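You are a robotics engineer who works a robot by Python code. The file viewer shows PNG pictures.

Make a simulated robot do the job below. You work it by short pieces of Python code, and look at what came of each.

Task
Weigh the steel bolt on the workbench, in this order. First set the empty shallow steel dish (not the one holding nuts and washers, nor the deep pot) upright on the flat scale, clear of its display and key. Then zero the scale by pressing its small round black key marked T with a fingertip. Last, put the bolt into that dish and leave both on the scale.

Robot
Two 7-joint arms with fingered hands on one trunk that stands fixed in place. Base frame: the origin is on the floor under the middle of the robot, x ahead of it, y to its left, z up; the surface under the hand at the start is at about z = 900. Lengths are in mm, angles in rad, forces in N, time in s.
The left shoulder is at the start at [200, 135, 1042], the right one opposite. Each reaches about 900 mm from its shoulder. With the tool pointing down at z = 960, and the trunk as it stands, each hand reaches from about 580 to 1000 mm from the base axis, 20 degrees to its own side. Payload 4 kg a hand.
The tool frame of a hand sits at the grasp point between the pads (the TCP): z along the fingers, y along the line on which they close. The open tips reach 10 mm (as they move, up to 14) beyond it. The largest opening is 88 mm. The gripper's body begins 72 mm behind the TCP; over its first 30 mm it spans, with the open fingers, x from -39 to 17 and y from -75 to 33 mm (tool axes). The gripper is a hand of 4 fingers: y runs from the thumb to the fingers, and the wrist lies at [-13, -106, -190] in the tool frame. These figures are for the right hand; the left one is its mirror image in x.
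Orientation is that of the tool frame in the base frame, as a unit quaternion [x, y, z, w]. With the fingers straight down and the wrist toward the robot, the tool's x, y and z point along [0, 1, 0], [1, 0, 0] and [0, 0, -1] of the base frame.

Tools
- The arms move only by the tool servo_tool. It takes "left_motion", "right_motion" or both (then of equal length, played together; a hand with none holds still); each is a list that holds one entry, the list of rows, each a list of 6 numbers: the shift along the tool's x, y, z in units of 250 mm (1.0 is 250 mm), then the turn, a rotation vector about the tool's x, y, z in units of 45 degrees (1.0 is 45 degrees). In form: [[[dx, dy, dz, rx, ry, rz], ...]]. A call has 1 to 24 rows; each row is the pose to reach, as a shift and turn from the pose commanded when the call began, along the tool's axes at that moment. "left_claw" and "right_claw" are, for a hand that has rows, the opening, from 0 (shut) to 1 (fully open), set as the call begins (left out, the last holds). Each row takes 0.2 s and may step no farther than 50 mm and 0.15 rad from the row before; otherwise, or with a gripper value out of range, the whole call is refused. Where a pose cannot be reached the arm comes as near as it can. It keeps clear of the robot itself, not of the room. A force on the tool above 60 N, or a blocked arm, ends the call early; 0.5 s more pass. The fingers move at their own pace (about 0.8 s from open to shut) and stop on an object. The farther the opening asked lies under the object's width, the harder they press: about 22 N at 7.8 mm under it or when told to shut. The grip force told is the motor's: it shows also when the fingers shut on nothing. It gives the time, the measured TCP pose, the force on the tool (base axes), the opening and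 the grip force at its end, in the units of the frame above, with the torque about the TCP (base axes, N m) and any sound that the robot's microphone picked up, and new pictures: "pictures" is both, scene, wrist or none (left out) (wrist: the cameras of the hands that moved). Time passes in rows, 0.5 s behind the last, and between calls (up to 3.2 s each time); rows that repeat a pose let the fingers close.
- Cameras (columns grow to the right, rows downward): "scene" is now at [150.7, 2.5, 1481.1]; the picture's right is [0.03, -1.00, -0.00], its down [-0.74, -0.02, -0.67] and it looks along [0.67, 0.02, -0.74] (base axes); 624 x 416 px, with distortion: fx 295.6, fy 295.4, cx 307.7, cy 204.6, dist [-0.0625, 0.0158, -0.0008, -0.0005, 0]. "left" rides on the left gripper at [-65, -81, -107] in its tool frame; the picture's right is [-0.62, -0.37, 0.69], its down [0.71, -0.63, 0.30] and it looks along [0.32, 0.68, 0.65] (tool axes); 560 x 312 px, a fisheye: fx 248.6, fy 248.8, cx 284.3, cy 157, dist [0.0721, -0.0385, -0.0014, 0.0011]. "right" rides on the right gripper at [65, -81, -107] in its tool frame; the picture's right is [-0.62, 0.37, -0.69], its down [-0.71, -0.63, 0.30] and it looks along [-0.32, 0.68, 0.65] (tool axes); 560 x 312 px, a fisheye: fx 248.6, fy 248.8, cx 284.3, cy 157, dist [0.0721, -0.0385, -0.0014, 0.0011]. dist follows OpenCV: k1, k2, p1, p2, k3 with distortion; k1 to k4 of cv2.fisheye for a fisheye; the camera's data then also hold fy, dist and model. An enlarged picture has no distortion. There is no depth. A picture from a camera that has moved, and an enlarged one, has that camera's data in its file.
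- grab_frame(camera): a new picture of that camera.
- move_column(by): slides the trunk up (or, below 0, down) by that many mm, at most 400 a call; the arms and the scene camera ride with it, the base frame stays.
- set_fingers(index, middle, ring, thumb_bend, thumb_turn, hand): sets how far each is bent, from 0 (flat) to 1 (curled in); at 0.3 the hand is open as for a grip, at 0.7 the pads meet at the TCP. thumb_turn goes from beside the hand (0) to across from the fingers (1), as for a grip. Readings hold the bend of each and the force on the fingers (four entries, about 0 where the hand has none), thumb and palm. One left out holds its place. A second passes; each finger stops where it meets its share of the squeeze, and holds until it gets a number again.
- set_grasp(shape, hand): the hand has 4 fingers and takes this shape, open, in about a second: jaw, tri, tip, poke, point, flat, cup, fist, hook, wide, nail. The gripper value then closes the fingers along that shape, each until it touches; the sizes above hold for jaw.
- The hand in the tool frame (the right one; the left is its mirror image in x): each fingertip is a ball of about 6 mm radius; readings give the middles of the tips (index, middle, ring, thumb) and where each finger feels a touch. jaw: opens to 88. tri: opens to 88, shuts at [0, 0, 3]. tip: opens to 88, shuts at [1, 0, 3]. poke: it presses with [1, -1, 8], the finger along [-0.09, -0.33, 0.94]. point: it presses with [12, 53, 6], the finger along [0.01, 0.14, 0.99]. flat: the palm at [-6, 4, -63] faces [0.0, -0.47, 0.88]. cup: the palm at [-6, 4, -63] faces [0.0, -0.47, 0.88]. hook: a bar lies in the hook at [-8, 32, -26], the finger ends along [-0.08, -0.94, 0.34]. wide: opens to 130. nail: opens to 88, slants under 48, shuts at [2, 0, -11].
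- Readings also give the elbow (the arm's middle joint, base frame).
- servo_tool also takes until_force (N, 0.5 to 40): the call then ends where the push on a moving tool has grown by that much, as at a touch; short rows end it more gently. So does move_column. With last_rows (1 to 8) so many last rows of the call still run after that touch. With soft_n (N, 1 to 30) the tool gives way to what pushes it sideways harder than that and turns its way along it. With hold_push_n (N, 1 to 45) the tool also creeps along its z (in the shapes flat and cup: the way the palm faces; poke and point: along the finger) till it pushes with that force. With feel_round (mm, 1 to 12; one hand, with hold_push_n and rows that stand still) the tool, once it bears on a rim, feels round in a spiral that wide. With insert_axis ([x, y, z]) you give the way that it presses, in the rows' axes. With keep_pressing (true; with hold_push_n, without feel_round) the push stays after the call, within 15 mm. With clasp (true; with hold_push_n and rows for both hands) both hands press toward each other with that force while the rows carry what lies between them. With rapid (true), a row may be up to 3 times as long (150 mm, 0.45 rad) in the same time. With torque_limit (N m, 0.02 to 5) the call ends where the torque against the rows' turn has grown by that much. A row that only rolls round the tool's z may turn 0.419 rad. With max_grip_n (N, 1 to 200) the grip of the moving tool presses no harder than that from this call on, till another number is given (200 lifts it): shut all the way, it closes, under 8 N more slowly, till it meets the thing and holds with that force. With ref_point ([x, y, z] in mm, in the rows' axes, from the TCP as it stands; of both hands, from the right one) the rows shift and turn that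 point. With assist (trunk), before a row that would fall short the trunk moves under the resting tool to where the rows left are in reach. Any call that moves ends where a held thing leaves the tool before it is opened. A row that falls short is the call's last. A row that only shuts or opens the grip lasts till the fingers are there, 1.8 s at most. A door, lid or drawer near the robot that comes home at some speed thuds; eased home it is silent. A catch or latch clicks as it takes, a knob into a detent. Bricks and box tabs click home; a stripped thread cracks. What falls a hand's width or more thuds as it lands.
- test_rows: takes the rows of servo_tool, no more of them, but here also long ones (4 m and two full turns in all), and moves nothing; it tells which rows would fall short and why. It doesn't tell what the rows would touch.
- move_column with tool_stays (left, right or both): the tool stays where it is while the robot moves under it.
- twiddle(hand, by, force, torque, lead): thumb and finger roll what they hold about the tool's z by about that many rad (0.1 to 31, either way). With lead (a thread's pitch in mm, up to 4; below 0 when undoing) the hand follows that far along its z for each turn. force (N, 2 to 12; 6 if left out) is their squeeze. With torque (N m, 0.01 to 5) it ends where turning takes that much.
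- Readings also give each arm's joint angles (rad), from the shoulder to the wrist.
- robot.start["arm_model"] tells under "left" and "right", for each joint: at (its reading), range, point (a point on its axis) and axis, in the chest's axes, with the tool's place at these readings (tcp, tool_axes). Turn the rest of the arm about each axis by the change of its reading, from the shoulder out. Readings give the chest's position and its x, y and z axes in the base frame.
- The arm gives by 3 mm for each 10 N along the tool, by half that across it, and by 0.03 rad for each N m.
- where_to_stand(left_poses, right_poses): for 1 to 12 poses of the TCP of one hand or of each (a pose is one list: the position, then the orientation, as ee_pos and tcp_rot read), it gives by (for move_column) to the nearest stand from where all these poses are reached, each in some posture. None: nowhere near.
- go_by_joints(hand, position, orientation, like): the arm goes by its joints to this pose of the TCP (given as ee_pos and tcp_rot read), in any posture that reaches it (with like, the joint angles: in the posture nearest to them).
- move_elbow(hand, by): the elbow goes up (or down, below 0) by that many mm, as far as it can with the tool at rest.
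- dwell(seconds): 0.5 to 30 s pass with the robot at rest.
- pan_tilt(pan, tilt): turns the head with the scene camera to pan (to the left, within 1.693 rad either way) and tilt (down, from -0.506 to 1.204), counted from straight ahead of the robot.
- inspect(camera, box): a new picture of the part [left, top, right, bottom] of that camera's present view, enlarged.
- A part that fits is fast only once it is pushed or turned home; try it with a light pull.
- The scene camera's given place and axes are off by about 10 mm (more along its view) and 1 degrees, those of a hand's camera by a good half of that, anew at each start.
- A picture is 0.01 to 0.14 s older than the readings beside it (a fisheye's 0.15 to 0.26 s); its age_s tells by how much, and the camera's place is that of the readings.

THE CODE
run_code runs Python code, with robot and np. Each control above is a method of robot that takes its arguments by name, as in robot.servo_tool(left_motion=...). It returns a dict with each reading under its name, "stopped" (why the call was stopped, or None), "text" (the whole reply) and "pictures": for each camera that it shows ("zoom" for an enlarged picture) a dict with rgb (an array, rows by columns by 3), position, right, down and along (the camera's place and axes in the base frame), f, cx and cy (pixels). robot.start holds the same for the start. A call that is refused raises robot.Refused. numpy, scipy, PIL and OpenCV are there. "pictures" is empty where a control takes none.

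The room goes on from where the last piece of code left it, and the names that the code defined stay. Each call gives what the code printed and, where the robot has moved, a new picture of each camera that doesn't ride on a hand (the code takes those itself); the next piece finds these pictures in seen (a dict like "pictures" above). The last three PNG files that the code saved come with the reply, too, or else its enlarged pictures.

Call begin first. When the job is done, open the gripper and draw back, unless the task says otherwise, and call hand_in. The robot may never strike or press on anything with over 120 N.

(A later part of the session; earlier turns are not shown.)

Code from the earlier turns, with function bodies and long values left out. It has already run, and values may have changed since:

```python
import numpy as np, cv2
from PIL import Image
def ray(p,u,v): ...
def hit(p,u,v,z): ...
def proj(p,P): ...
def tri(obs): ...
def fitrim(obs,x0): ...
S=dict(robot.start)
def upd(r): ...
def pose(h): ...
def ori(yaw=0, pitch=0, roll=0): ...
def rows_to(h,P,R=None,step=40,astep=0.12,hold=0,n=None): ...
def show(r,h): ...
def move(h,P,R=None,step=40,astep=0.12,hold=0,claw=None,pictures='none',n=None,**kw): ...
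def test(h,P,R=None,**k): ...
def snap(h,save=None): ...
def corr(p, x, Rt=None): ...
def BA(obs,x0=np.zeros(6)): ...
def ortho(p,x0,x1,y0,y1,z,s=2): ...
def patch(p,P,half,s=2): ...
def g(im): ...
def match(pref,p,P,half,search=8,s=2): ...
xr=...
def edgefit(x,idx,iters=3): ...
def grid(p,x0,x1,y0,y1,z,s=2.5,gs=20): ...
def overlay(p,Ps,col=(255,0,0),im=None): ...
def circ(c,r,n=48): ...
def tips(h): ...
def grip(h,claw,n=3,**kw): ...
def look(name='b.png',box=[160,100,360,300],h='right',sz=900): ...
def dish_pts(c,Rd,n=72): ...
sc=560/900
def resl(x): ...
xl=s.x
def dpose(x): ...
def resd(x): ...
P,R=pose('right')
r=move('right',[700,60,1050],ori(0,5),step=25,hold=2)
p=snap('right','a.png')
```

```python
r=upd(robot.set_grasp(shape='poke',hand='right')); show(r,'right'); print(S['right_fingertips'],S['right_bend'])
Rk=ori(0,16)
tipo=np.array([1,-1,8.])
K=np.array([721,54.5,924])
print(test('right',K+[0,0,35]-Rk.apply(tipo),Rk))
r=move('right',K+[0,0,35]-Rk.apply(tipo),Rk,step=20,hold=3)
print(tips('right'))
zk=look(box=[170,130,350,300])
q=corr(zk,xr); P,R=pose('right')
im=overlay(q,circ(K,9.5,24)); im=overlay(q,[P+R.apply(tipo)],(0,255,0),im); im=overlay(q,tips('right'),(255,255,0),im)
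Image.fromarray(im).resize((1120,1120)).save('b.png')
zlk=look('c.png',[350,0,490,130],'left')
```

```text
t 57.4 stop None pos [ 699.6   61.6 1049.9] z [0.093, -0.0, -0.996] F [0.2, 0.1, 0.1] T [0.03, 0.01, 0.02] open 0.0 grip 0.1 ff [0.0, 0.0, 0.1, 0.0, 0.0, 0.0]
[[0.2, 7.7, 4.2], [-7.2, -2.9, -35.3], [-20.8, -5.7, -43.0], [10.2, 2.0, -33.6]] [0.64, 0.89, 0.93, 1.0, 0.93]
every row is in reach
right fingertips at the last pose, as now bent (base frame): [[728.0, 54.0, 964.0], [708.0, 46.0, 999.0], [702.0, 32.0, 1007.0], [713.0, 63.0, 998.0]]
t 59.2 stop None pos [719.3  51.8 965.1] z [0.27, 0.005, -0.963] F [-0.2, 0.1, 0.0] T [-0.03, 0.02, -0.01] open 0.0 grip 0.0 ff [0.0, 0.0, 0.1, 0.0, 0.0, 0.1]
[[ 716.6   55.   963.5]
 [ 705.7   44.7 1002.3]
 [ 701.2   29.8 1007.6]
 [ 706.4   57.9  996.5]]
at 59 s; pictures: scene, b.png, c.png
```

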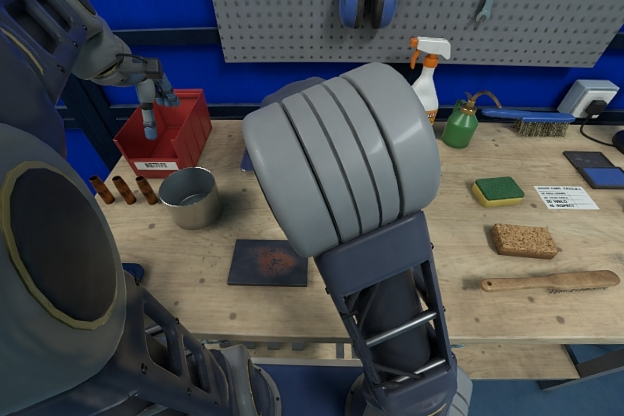

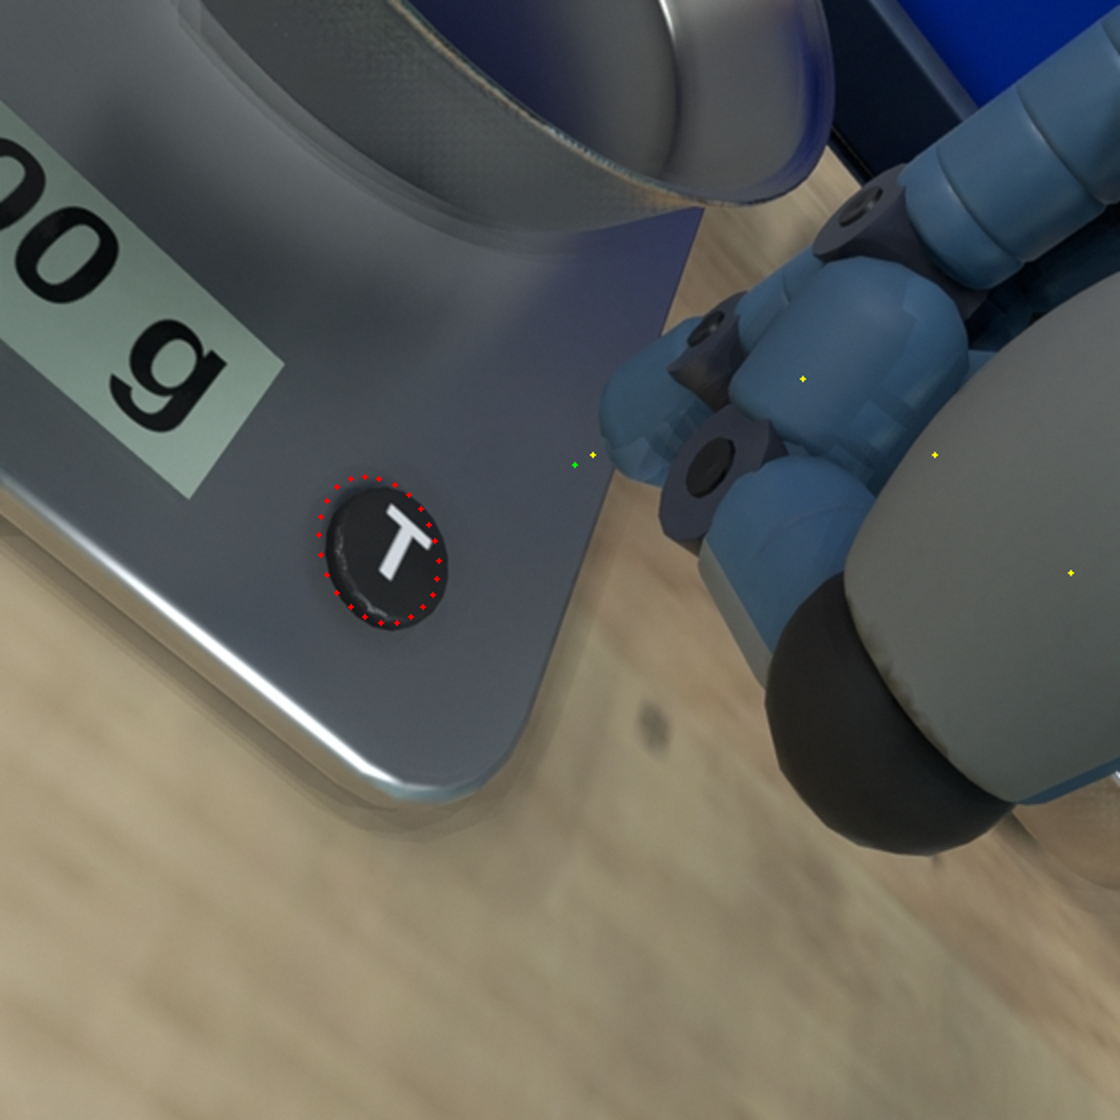

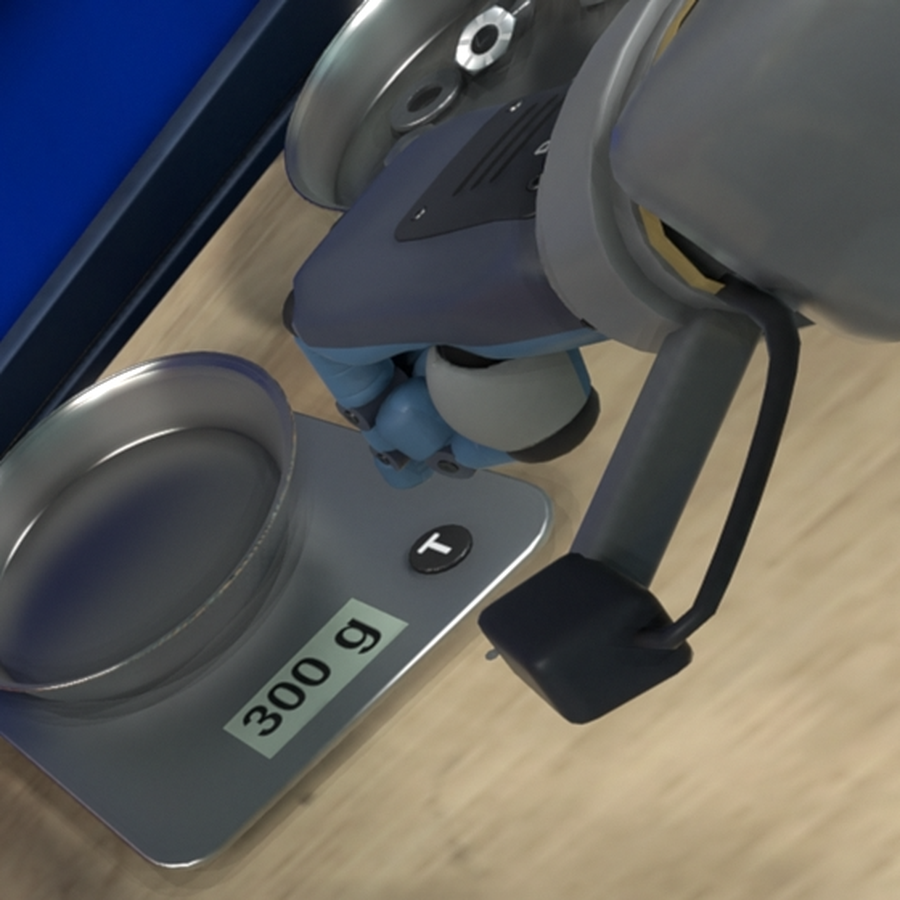

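```python
Kt=tri([(corr(zk,xr),392/2,551/2),(corr(zlk,xl),440*sc,548*sc)]); print('key',Kt)
Ft=tri([(corr(zk,xr),648/2,432/2),(corr(zlk,xl),407*sc,468*sc)]); print('tip',Ft, R.inv().apply(Ft[0]-P))
r=move('right',K+[0,0,11]-Rk.apply(tipo),Rk,step=8,hold=3,until_force=3)
print(tips('right')[0],S['right_fingertips'][0])
zk=look(box=[215,160,315,260],sz=1120)
zlk=look('c.png',[395,40,455,100],'left',sz=1120)
```

```text
key (array([720. ,  54.8, 926.2]), [np.float64(0.9680049065024348), np.float64(0.9680049065023822)])
tip (array([722.9,  52.9, 966.6]), [np.float64(1.9442176278527716), np.float64(1.9442176278527639)]) [ 1.1  3.9 -0.5]
t 60.8 stop None pos [721.1  53.4 944.4] z [0.279, 0.004, -0.96] F [0.6, -0.1, 0.2] T [0.01, 0.01, -0.04] open 0.0 grip 0.1 ff [0.0, 0.0, 0.0, 0.0, 0.1, 0.1]
[718.4  56.6 942.8] [3.2, -3.0, 0.8]
at 61 s; pictures: scene, b.png, c.png
```

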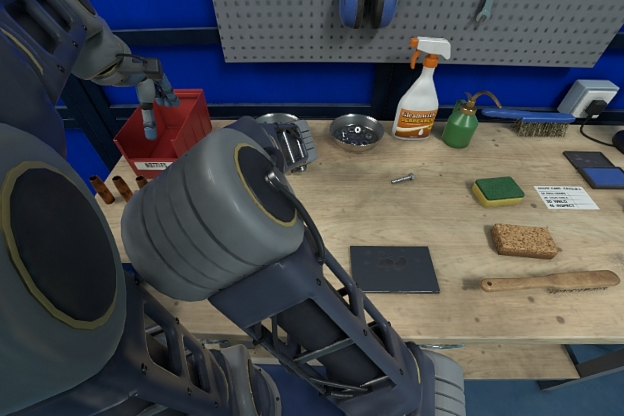

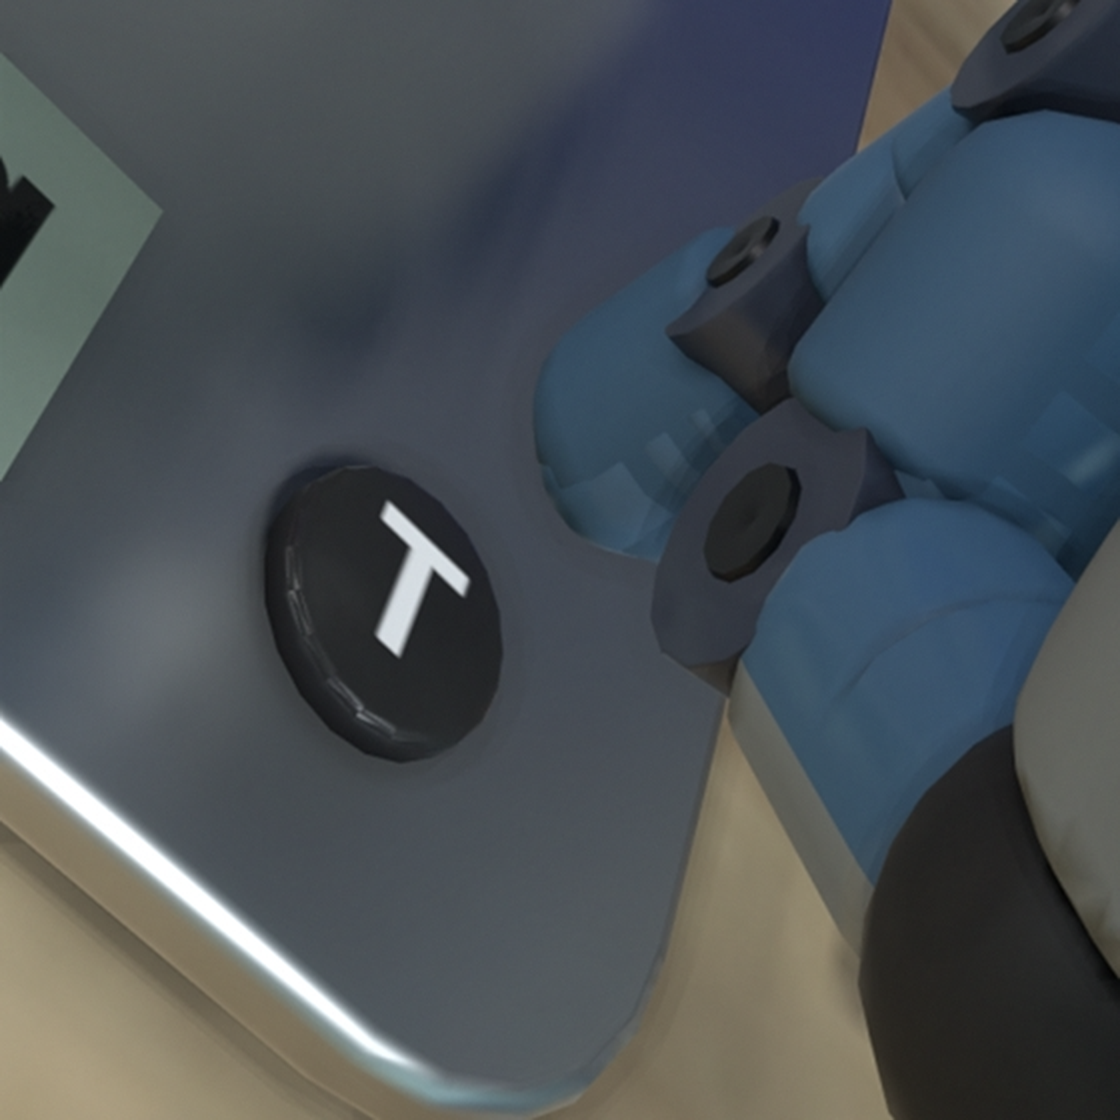

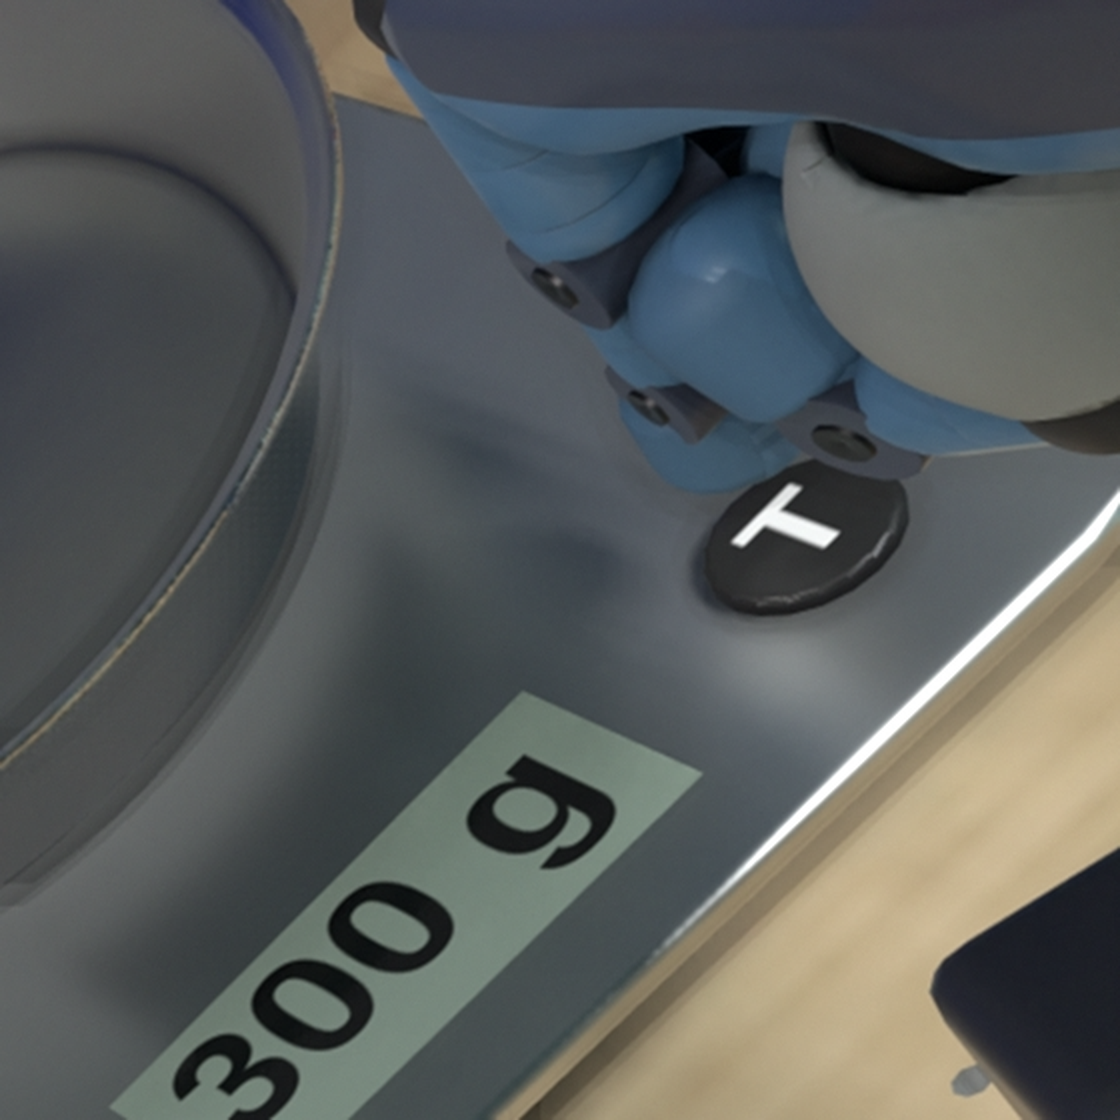

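```python
Kt=tri([(corr(zk,xr),398/2,605/2),(corr(zlk,xl),806/2,528/2)]); print('key',Kt)
Ft=tri([(corr(zk,xr),632/2,445/2),(corr(zlk,xl),715/2,420/2)]); print('tip',Ft)
P,R=pose('right')
def rows_world(h,offs):
    P,R=pose(h); return [[float(v) for v in R.inv().apply(o)/250]+[0.,0.,0.] for o in offs]
offs=[[-1.5,0.3,-2*i] for i in range(1,11)]+[[-1.5,0.3,-20+d] for d in (8,18,30)]
r=upd(robot.servo_tool(right_motion=[rows_world('right',offs)],until_force=5,last_rows=3,pictures='none')); show(r,'right'); print(r['text'][:600])
print([l for l in r['text'].split('\n') if 'sound' in l or 'click' in l or 'touch' in l])
r=upd(robot.dwell(seconds=2))
zk2=look(box=[120,100,350,300])
```

```text
key (array([720.5,  52.9, 924.6]), [np.float64(1.9242828379887118), np.float64(1.9242828379887764)])
tip (array([727. ,  52.5, 941.1]), [np.float64(2.771795420049481), np.float64(2.7717954200494757)])
t 64.5 stop None pos [719.   55.9 955.2] z [0.279, 0.003, -0.96] F [0.5, -0.1, -0.2] T [-0.01, -0.01, 0.01] open 0.0 grip 0.1 ff [0.0, 0.0, 0.1, 0.0, 0.0, 0.0]
time_s: 64.5
left_ee_pos: [581.2, 263.4, 1144.1]
left_tcp_rot: [0.707, 0.707, 0.0, -0.001]
left_wrist_force: [0.4, -0.1, 0.3]
left_wrist_torque: [-0.01, -0.01, -0.04]
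left_opening: 88.0
left_grip_force: 0.0
left_shape: jaw
left_bend: [0.3, 0.3, 0.3, 0.3, 0.97]
left_finger forces: [0.0, 0.1, 0.0, 0.0, 0.1, 0.0]
left_fingertips: [[-5.3, 48.8, 2.0], [8.6, 50.7, 3.3], [23.5, 50.2, -0.2], [-0.4, -50.3, 1.5]]
left_joint angles: [0.312, -0.14, -0.14, 1.792, 0.316, 0.92, -0.576]
left_elbow: [184.2, 134.7, 1324.6]
right_ee_pos: [719.0, 55.9, 955.2]
right_tcp_rot: [0.702, 0.698, 0.101, 0.098]
right_wris
['heard: click']
at 67 s; pictures: scene, b.png
```

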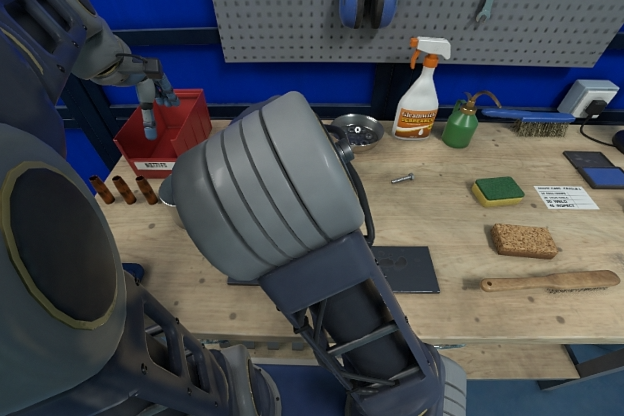

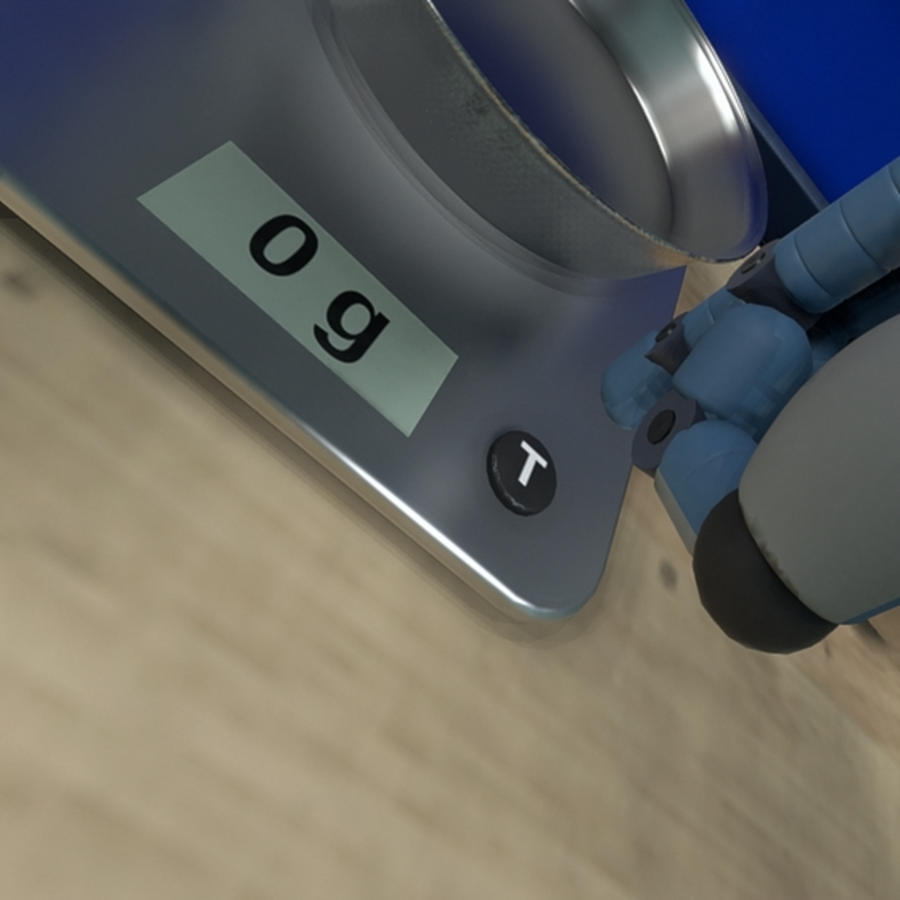

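```python
r=move('right',[700,40,1030],ori(0,10),step=25)
r=move('right',[660,-200,1010],ori(10,0),step=35,hold=2)
r=upd(robot.set_grasp(shape='nail',hand='right')); show(r,'right'); print(S['right_fingertips'])
zb1=look('a.png',box=[170,110,330,260])
r=move('right',[690,-255,985],ori(21,0),step=25,hold=3)
zb2=look('b.png',box=[150,90,330,260])
zb3=robot.inspect(camera='scene',box=[370,155,440,205])['pictures']['zoom']; Image.fromarray(zb3['rgb']).save('c.png')
```

```text
t 67.7 stop None pos [ 699.8   40.2 1026.4] z [0.172, -0.011, -0.985] F [0.2, 0.4, -0.6] T [0.01, 0.01, 0.0] open 0.0 grip 0.0 ff [0.0, 0.0, 0.0, 0.0, 0.1, 0.1]
t 70.6 stop None pos [ 661.6 -201.2 1012.2] z [0.004, 0.005, -1.0] F [-0.4, -0.6, -0.8] T [0.0, 0.03, 0.01] open 0.0 grip 0.1 ff [0.0, 0.1, 0.0, 0.0, 0.1, 0.0]
t 71.5 stop None pos [ 661.8 -201.3 1012.1] z [0.002, 0.006, -1.0] F [0.6, 0.9, 0.2] T [-0.03, 0.02, 0.01] open 79.5 grip 0.0 ff [0.0, 0.0, 0.0, 0.1, 0.0, 0.1]
[[-0.5, 46.5, 3.8], [-6.9, -3.1, -39.5], [-21.8, -6.0, -45.9], [0.9, -46.2, 2.2]]
t 73.0 stop None pos [ 687.3 -254.3  985.2] z [-0.002, 0.001, -1.0] F [-0.4, 0.3, 0.1] T [0.02, 0.0, 0.0] open 86.0 grip 0.0 ff [0.0, 0.0, 0.0, 0.0, 0.0, 0.0]
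at 73 s; pictures: scene, a.png, b.png, c.png
```

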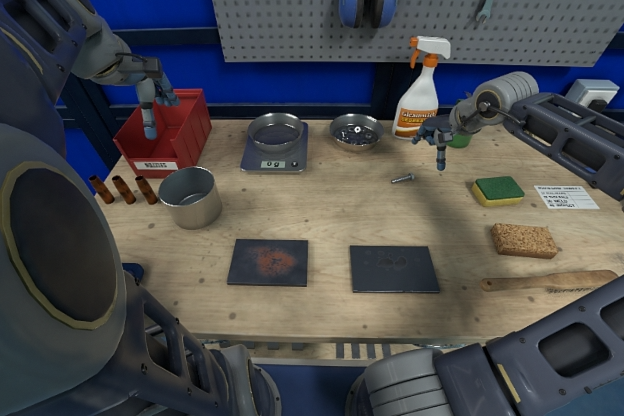

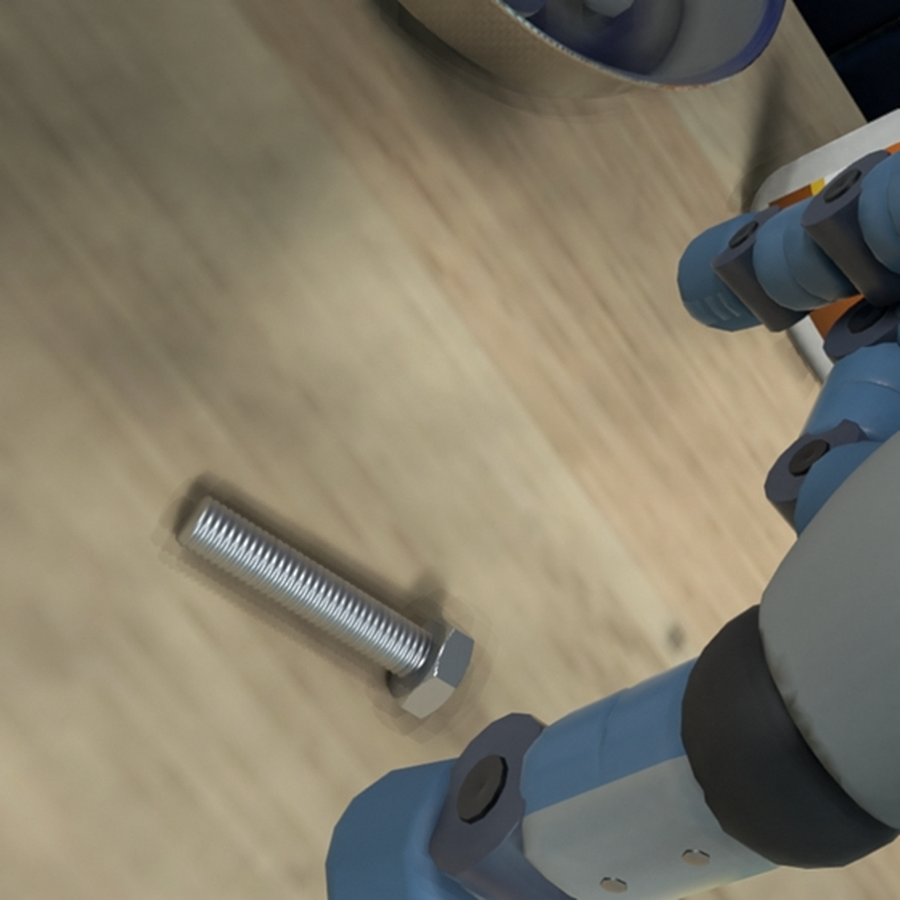

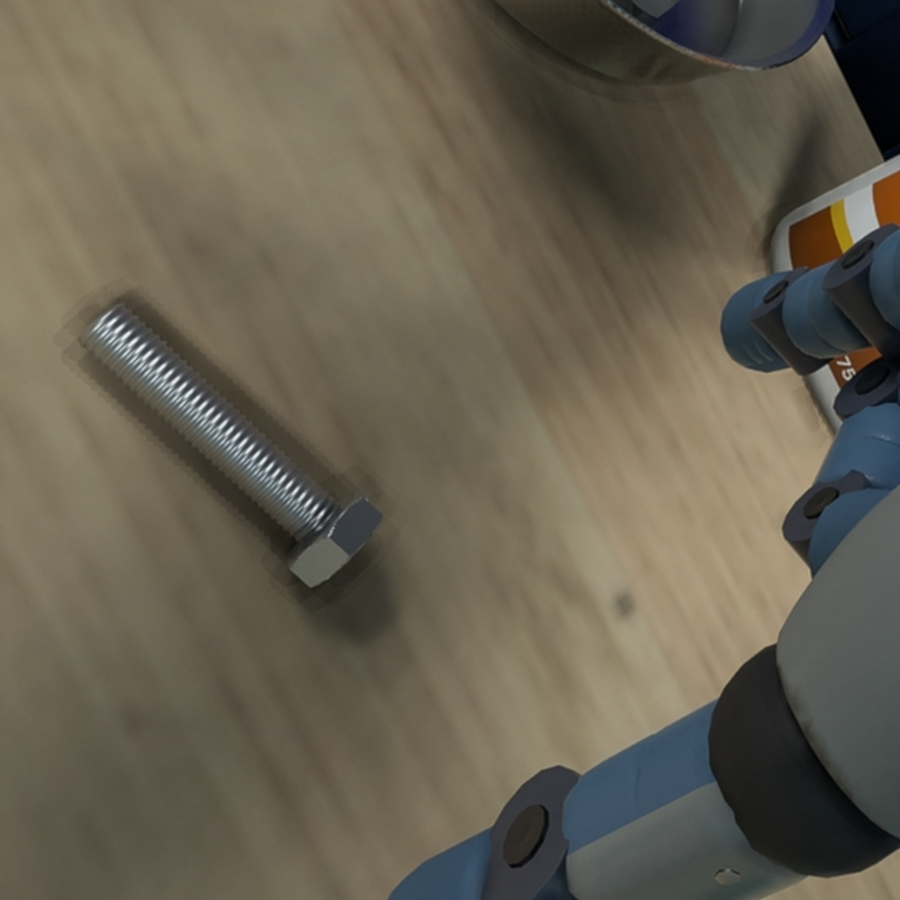

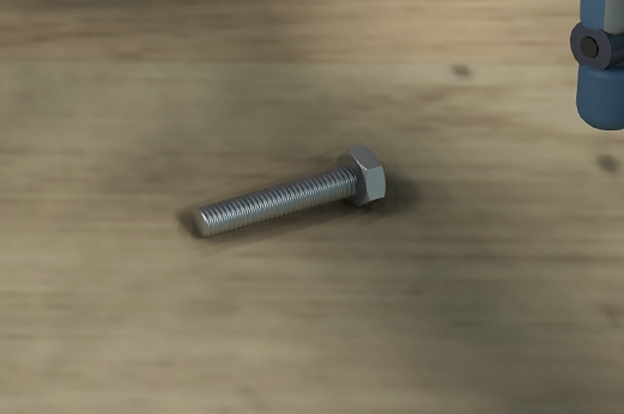

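```python
q1,q2=corr(zb1,xr),corr(zb2,xr)
T=tri([(q1,194*sc,518*sc),(q2,100*sc,323*sc)]); print('tip',T)
H=tri([(q1,434*sc,670*sc),(q2,337*sc,542*sc)]); print('head',H)
print('knot',tri([(q1,675*sc,635*sc),(q2,624*sc,603*sc)]))
for z in (903,906,909): print(z,hit(q1,194*sc,518*sc,z),hit(q2,100*sc,323*sc,z),hit(q1,434*sc,670*sc,z+3.5),hit(q2,337*sc,542*sc,z+3.5))
Image.fromarray(np.hstack([grid(q,650,740,-270,-160,907,s=6,gs=10) for q in (q1,q2)])).save('m.png')
```

```text
tip (array([ 676.3, -187.5,  908.9]), [np.float64(0.7576300585932404), np.float64(0.7576300585933774)])
head (array([ 692.1, -239.1,  914.9]), [np.float64(0.5084712826076897), np.float64(0.5084712826077539)])
knot (array([ 753.7, -285. ,  904.6]), [np.float64(0.8275042828045995), np.float64(0.8275042828045822)])
903 [ 680.  -188.3  903. ] [ 678.1 -186.5  903. ] [ 697.6 -242.5  906.5] [ 696.2 -239.7  906.5]
906 [ 678.5 -187.9  906. ] [ 676.7 -187.   906. ] [ 695.8 -241.3  909.5] [ 694.6 -239.5  909.5]
909 [ 677.  -187.4  909. ] [ 675.4 -187.6  909. ] [ 694.1 -240.1  912.5] [ 692.9 -239.3  912.5]
at 73 s; pictures: m.png
```

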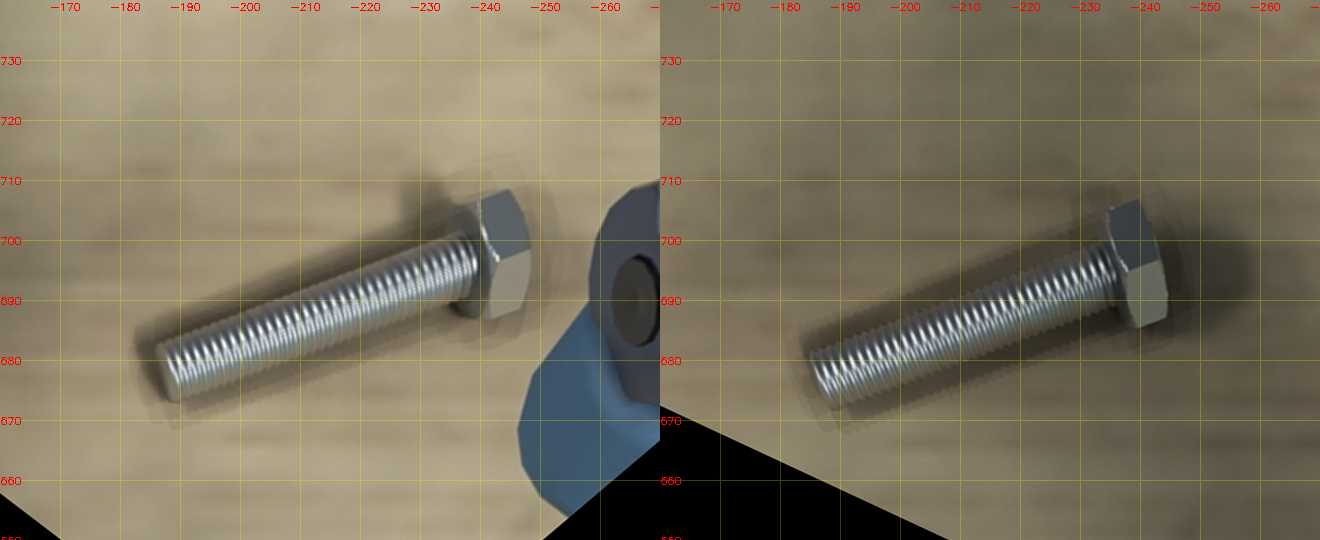

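```python
Rb=ori(18.4,0)
B=np.array([687.0,-218,908])
r=move('right',[B[0],B[1],935],Rb,step=15,hold=4,claw=0.27)
print(S['right_fingertips'],tips('right'))
zb4=look('b.png',box=[200,140,340,280],sz=1120)
q=corr(zb4,xr)
tp=tips('right')
im=overlay(q,tp[[0,3]],(255,255,0)); im=overlay(q,[B],(0,255,0),im)
for t in tp[[0,3]]: im=overlay(q,[[t[0],t[1],z] for z in np.arange(903,t[2],3)],(255,0,0),im)
Image.fromarray(im).resize((1120,1120)).save('b.png')
zb5=robot.inspect(camera='scene',box=[370,145,440,195])['pictures']['zoom']; Image.fromarray(zb5['rgb']).save('c.png')
```

```text
t 75.0 stop None pos [ 689.7 -218.3  933.8] z [-0.002, -0.003, -1.0] F [-0.2, -0.2, 0.3] T [-0.01, -0.03, -0.01] open 23.5 grip 0.1 ff [0.1, 0.0, 0.1, 0.0, 0.0, 0.0]
[[2.3, 18.3, -10.0], [-6.9, -3.1, -39.5], [-21.8, -6.0, -45.9], [1.4, -17.8, -10.9]] [[ 706.3 -210.3  943.7]
 [ 689.  -225.7  973.3]
 [ 691.  -240.7  979.8]
 [ 672.4 -222.6  944.8]]
at 75 s; pictures: scene, b.png, c.png
```

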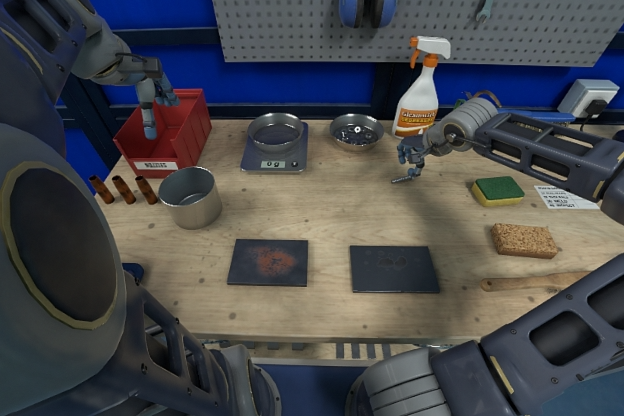

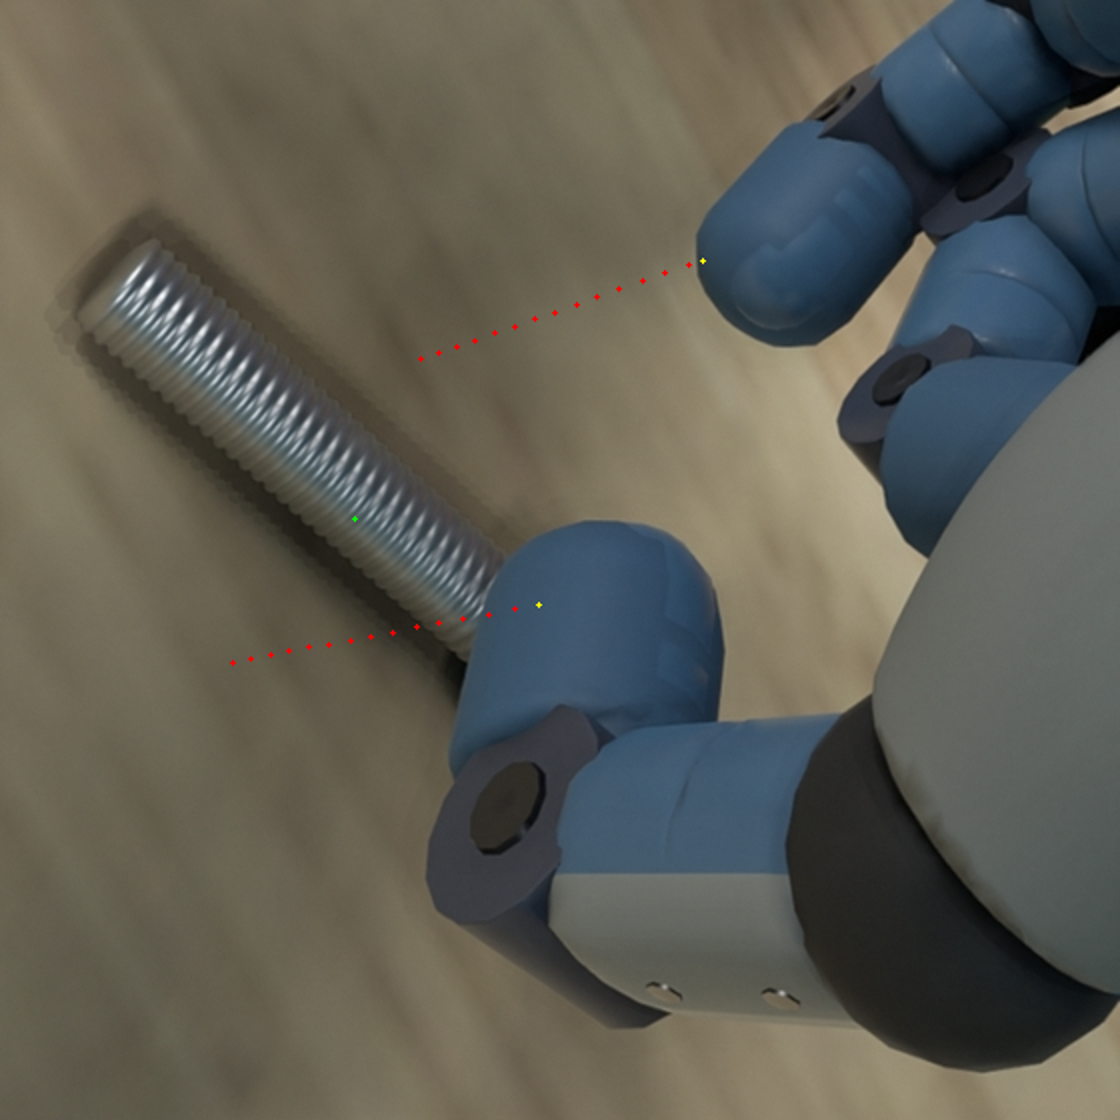

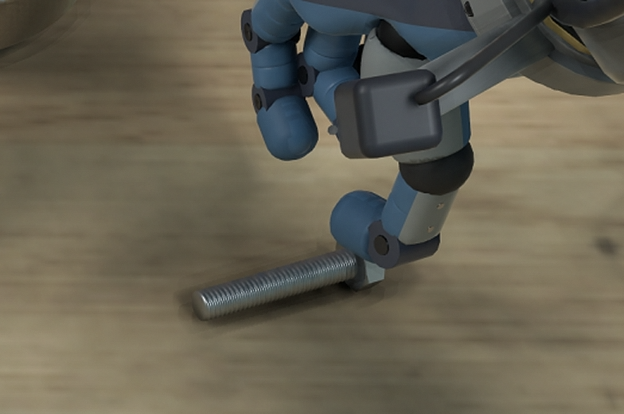

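```python
r=move('right',[685.3,-217.7,905],Rb,step=5,hold=3,until_force=2.5)
print(S['right_fingertips'],tips('right')[[0,3]])
zb4=look('b.png',box=[200,140,340,280],sz=1120)
zb5=robot.inspect(camera='scene',box=[370,150,440,200])['pictures']['zoom']; Image.fromarray(zb5['rgb']).save('c.png')
```

```text
t 77.0 stop None pos [ 684.6 -220.   904.9] z [-0.002, -0.003, -1.0] F [-1.4, -0.2, 1.0] T [0.0, 0.02, 0.02] open 23.4 grip 0.0 ff [0.1, 0.0, 0.1, 0.1, 0.0, 0.1]
[[2.3, 18.3, -10.0], [-6.9, -3.1, -39.5], [-20.3, -6.4, -46.7], [1.4, -17.8, -10.9]] [[ 701.2 -212.   914.8]
 [ 667.3 -224.3  915.9]]
at 77 s; pictures: scene, b.png, c.png
```

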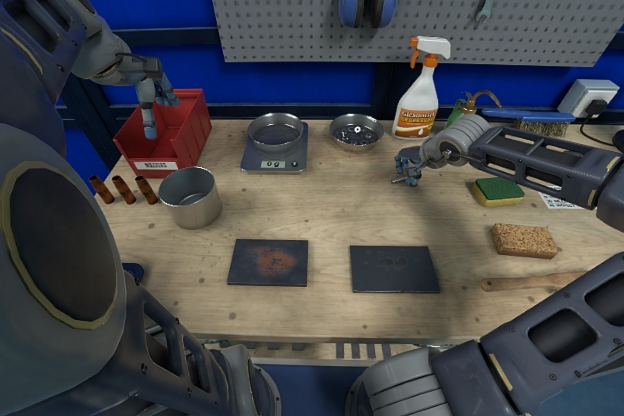

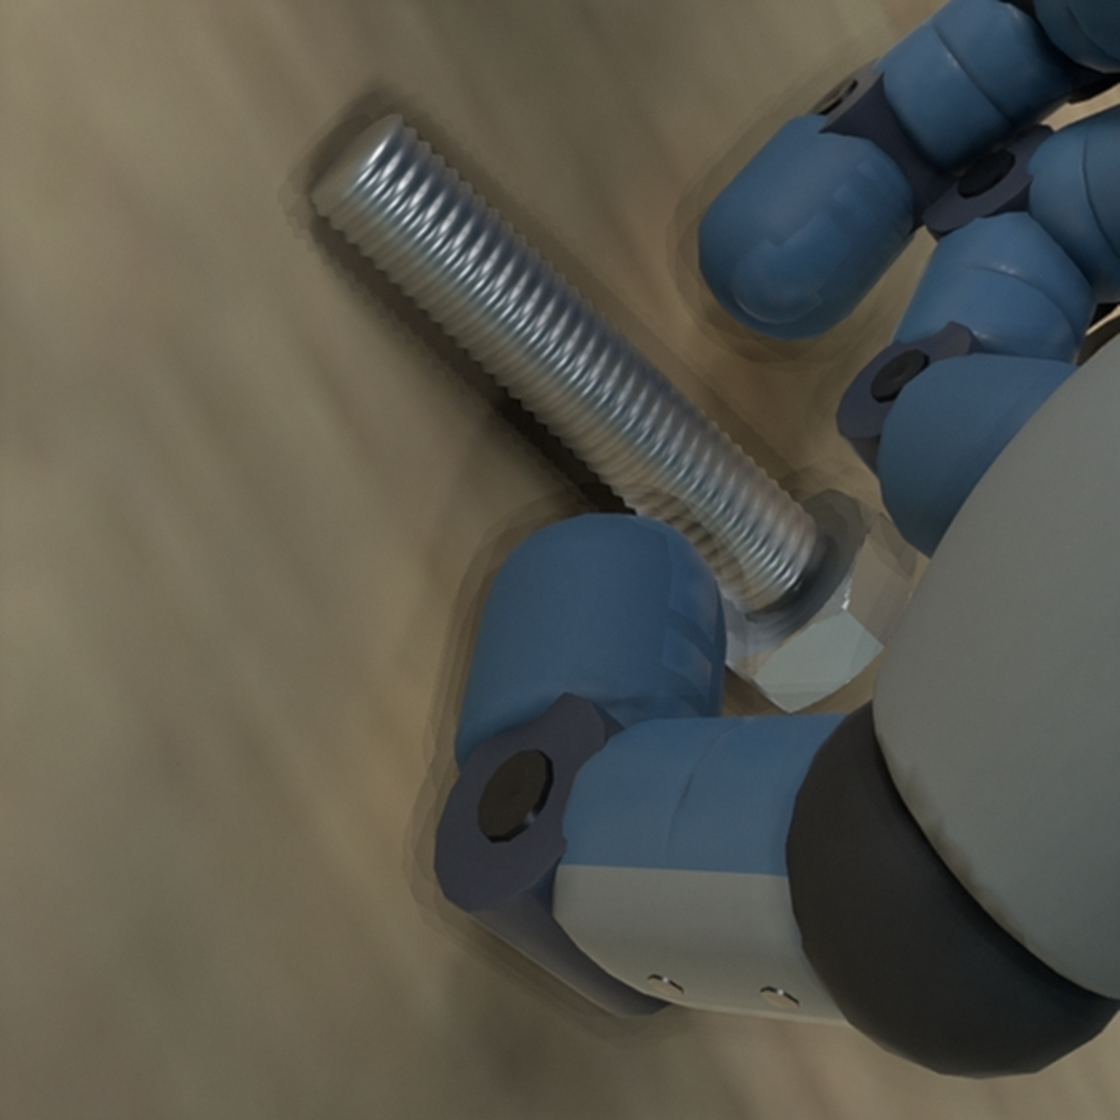

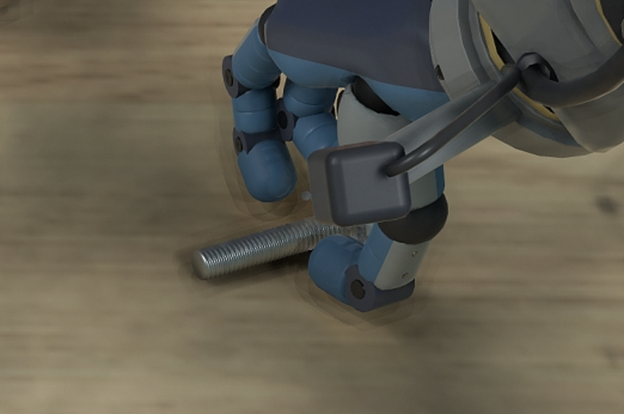

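```python
r=upd(robot.servo_tool(right_motion=[[[0.]*6]*6],hold_push_n=3,pictures='none')); show(r,'right'); print(r.get('right_mean force'),S['right_fingertips'],r.get('right_touch'))
zb4=look('b.png',box=[200,140,340,280],sz=1120)
zb5=robot.inspect(camera='scene',box=[370,150,440,200])['pictures']['zoom']; Image.fromarray(zb5['rgb']).save('c.png')
```

```text
t 78.5 stop None pos [ 684.6 -218.   898.1] z [-0.002, -0.003, -1.0] F [0.4, -0.6, -0.3] T [0.02, -0.01, -0.02] open 23.4 grip 0.0 ff [0.0, 0.0, 0.0, 0.0, 0.0, 0.0]
[-0.02, 0.21, 0.0] [[2.3, 18.3, -10.0], [-6.9, -3.1, -39.5], [-20.3, -6.4, -46.7], [1.4, -17.8, -10.9]] None
at 79 s; pictures: scene, b.png, c.png
```

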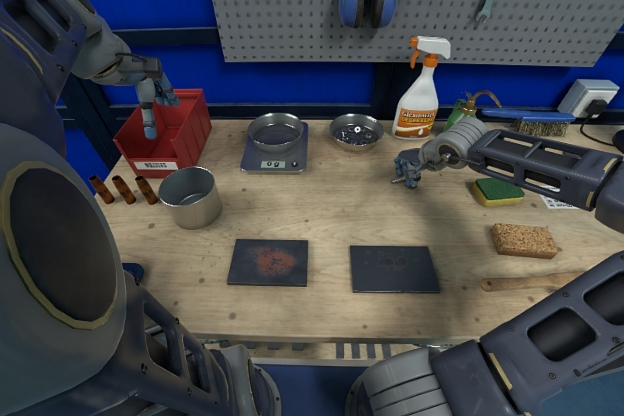

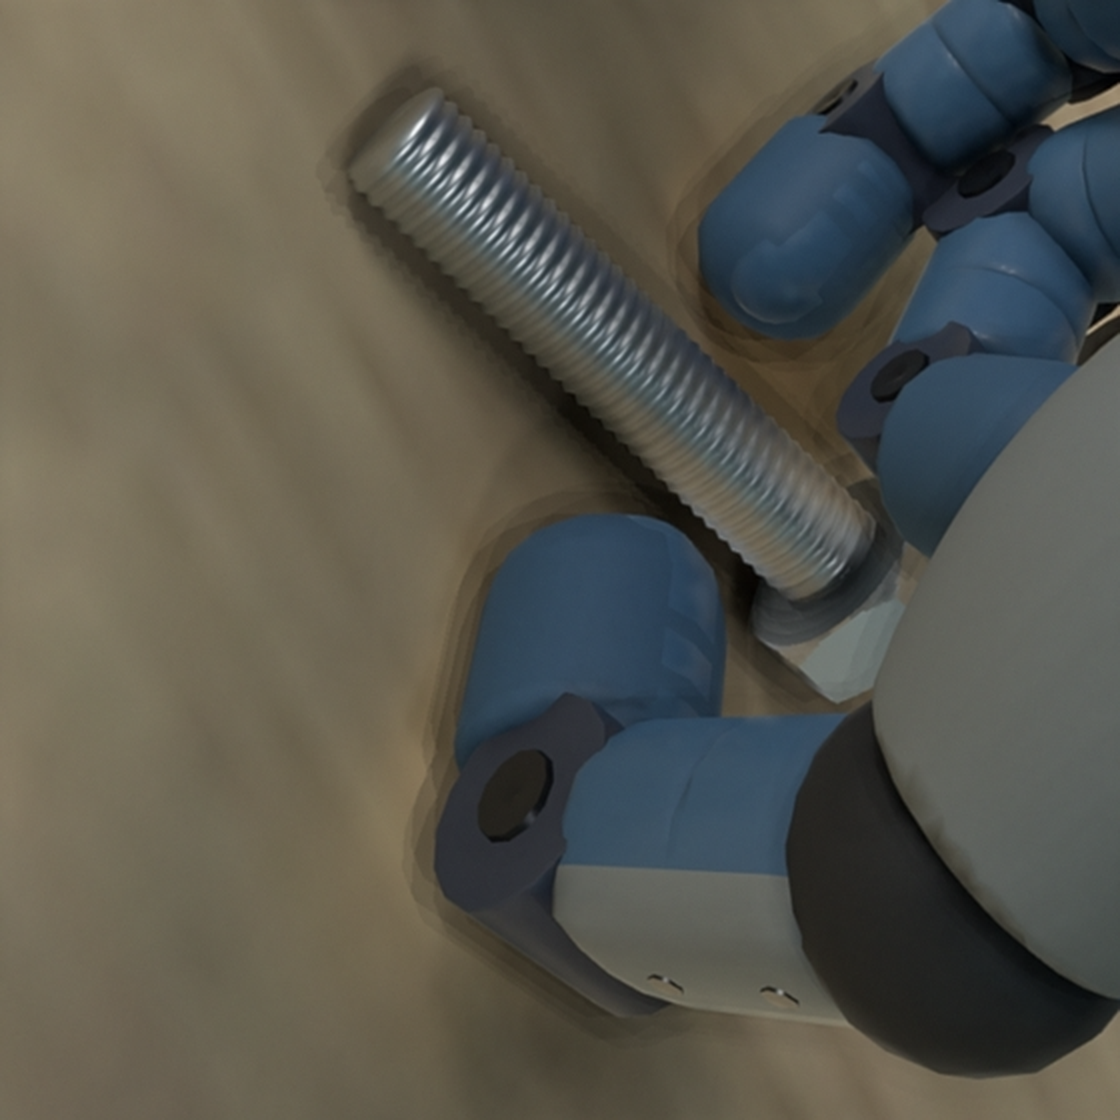

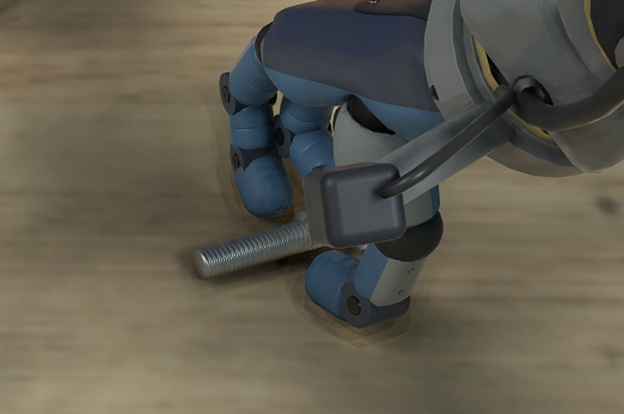

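```python
r=upd(robot.servo_tool(right_motion=[[[0.,1.2/250,0,0,0,0]]*7],hold_push_n=3,pictures='none')); show(r,'right'); print(r.get('right_mean force'),S['right_fingertips'],r.get('right_touch'))
if r['right_mean force'][2]>1.0:
    r=upd(robot.servo_tool(right_motion=[[[0.]*6]*8],hold_push_n=3,max_grip_n=5,right_claw=0.0,pictures='none')); show(r,'right'); print(r.get('right_mean force'),S['right_fingertips'],r.get('right_touch'))
zb4=look('b.png',box=[200,140,340,280],sz=1120)
zb5=robot.inspect(camera='scene',box=[370,150,440,200])['pictures']['zoom']; Image.fromarray(zb5['rgb']).save('c.png')
```

```text
t 80.1 stop None pos [ 685.3 -218.5  895.9] z [-0.002, -0.003, -1.0] F [0.7, 0.5, 3.0] T [0.07, -0.03, 0.03] open 23.8 grip 0.0 ff [2.3, 0.0, 0.0, 0.0, 0.8, 0.1]
[-0.06, 0.42, 2.26] [[2.1, 18.2, -10.4], [-6.9, -3.1, -39.5], [-20.3, -6.4, -46.7], [1.9, -17.2, -10.6]] [[5.4, 15.1, -5.7], None, None, [0.0, -15.7, -5.0]]
t 82.2 stop None pos [ 684.9 -218.3  895.7] z [-0.001, -0.002, -1.0] F [0.2, -0.7, 1.4] T [0.03, -0.01, -0.01] open 4.5 grip 5.1 ff [6.7, 0.0, 0.1, 0.0, 4.9, 0.1]
[0.65, -0.05, 2.48] [[2.7, 4.7, -11.1], [-7.1, -3.6, -46.3], [-21.0, -6.9, -51.2], [1.9, -13.2, -13.0]] [[4.3, 3.5, -8.2], None, None, [1.9, -9.2, -11.4]]
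at 82 s; pictures: scene, b.png, c.png
```

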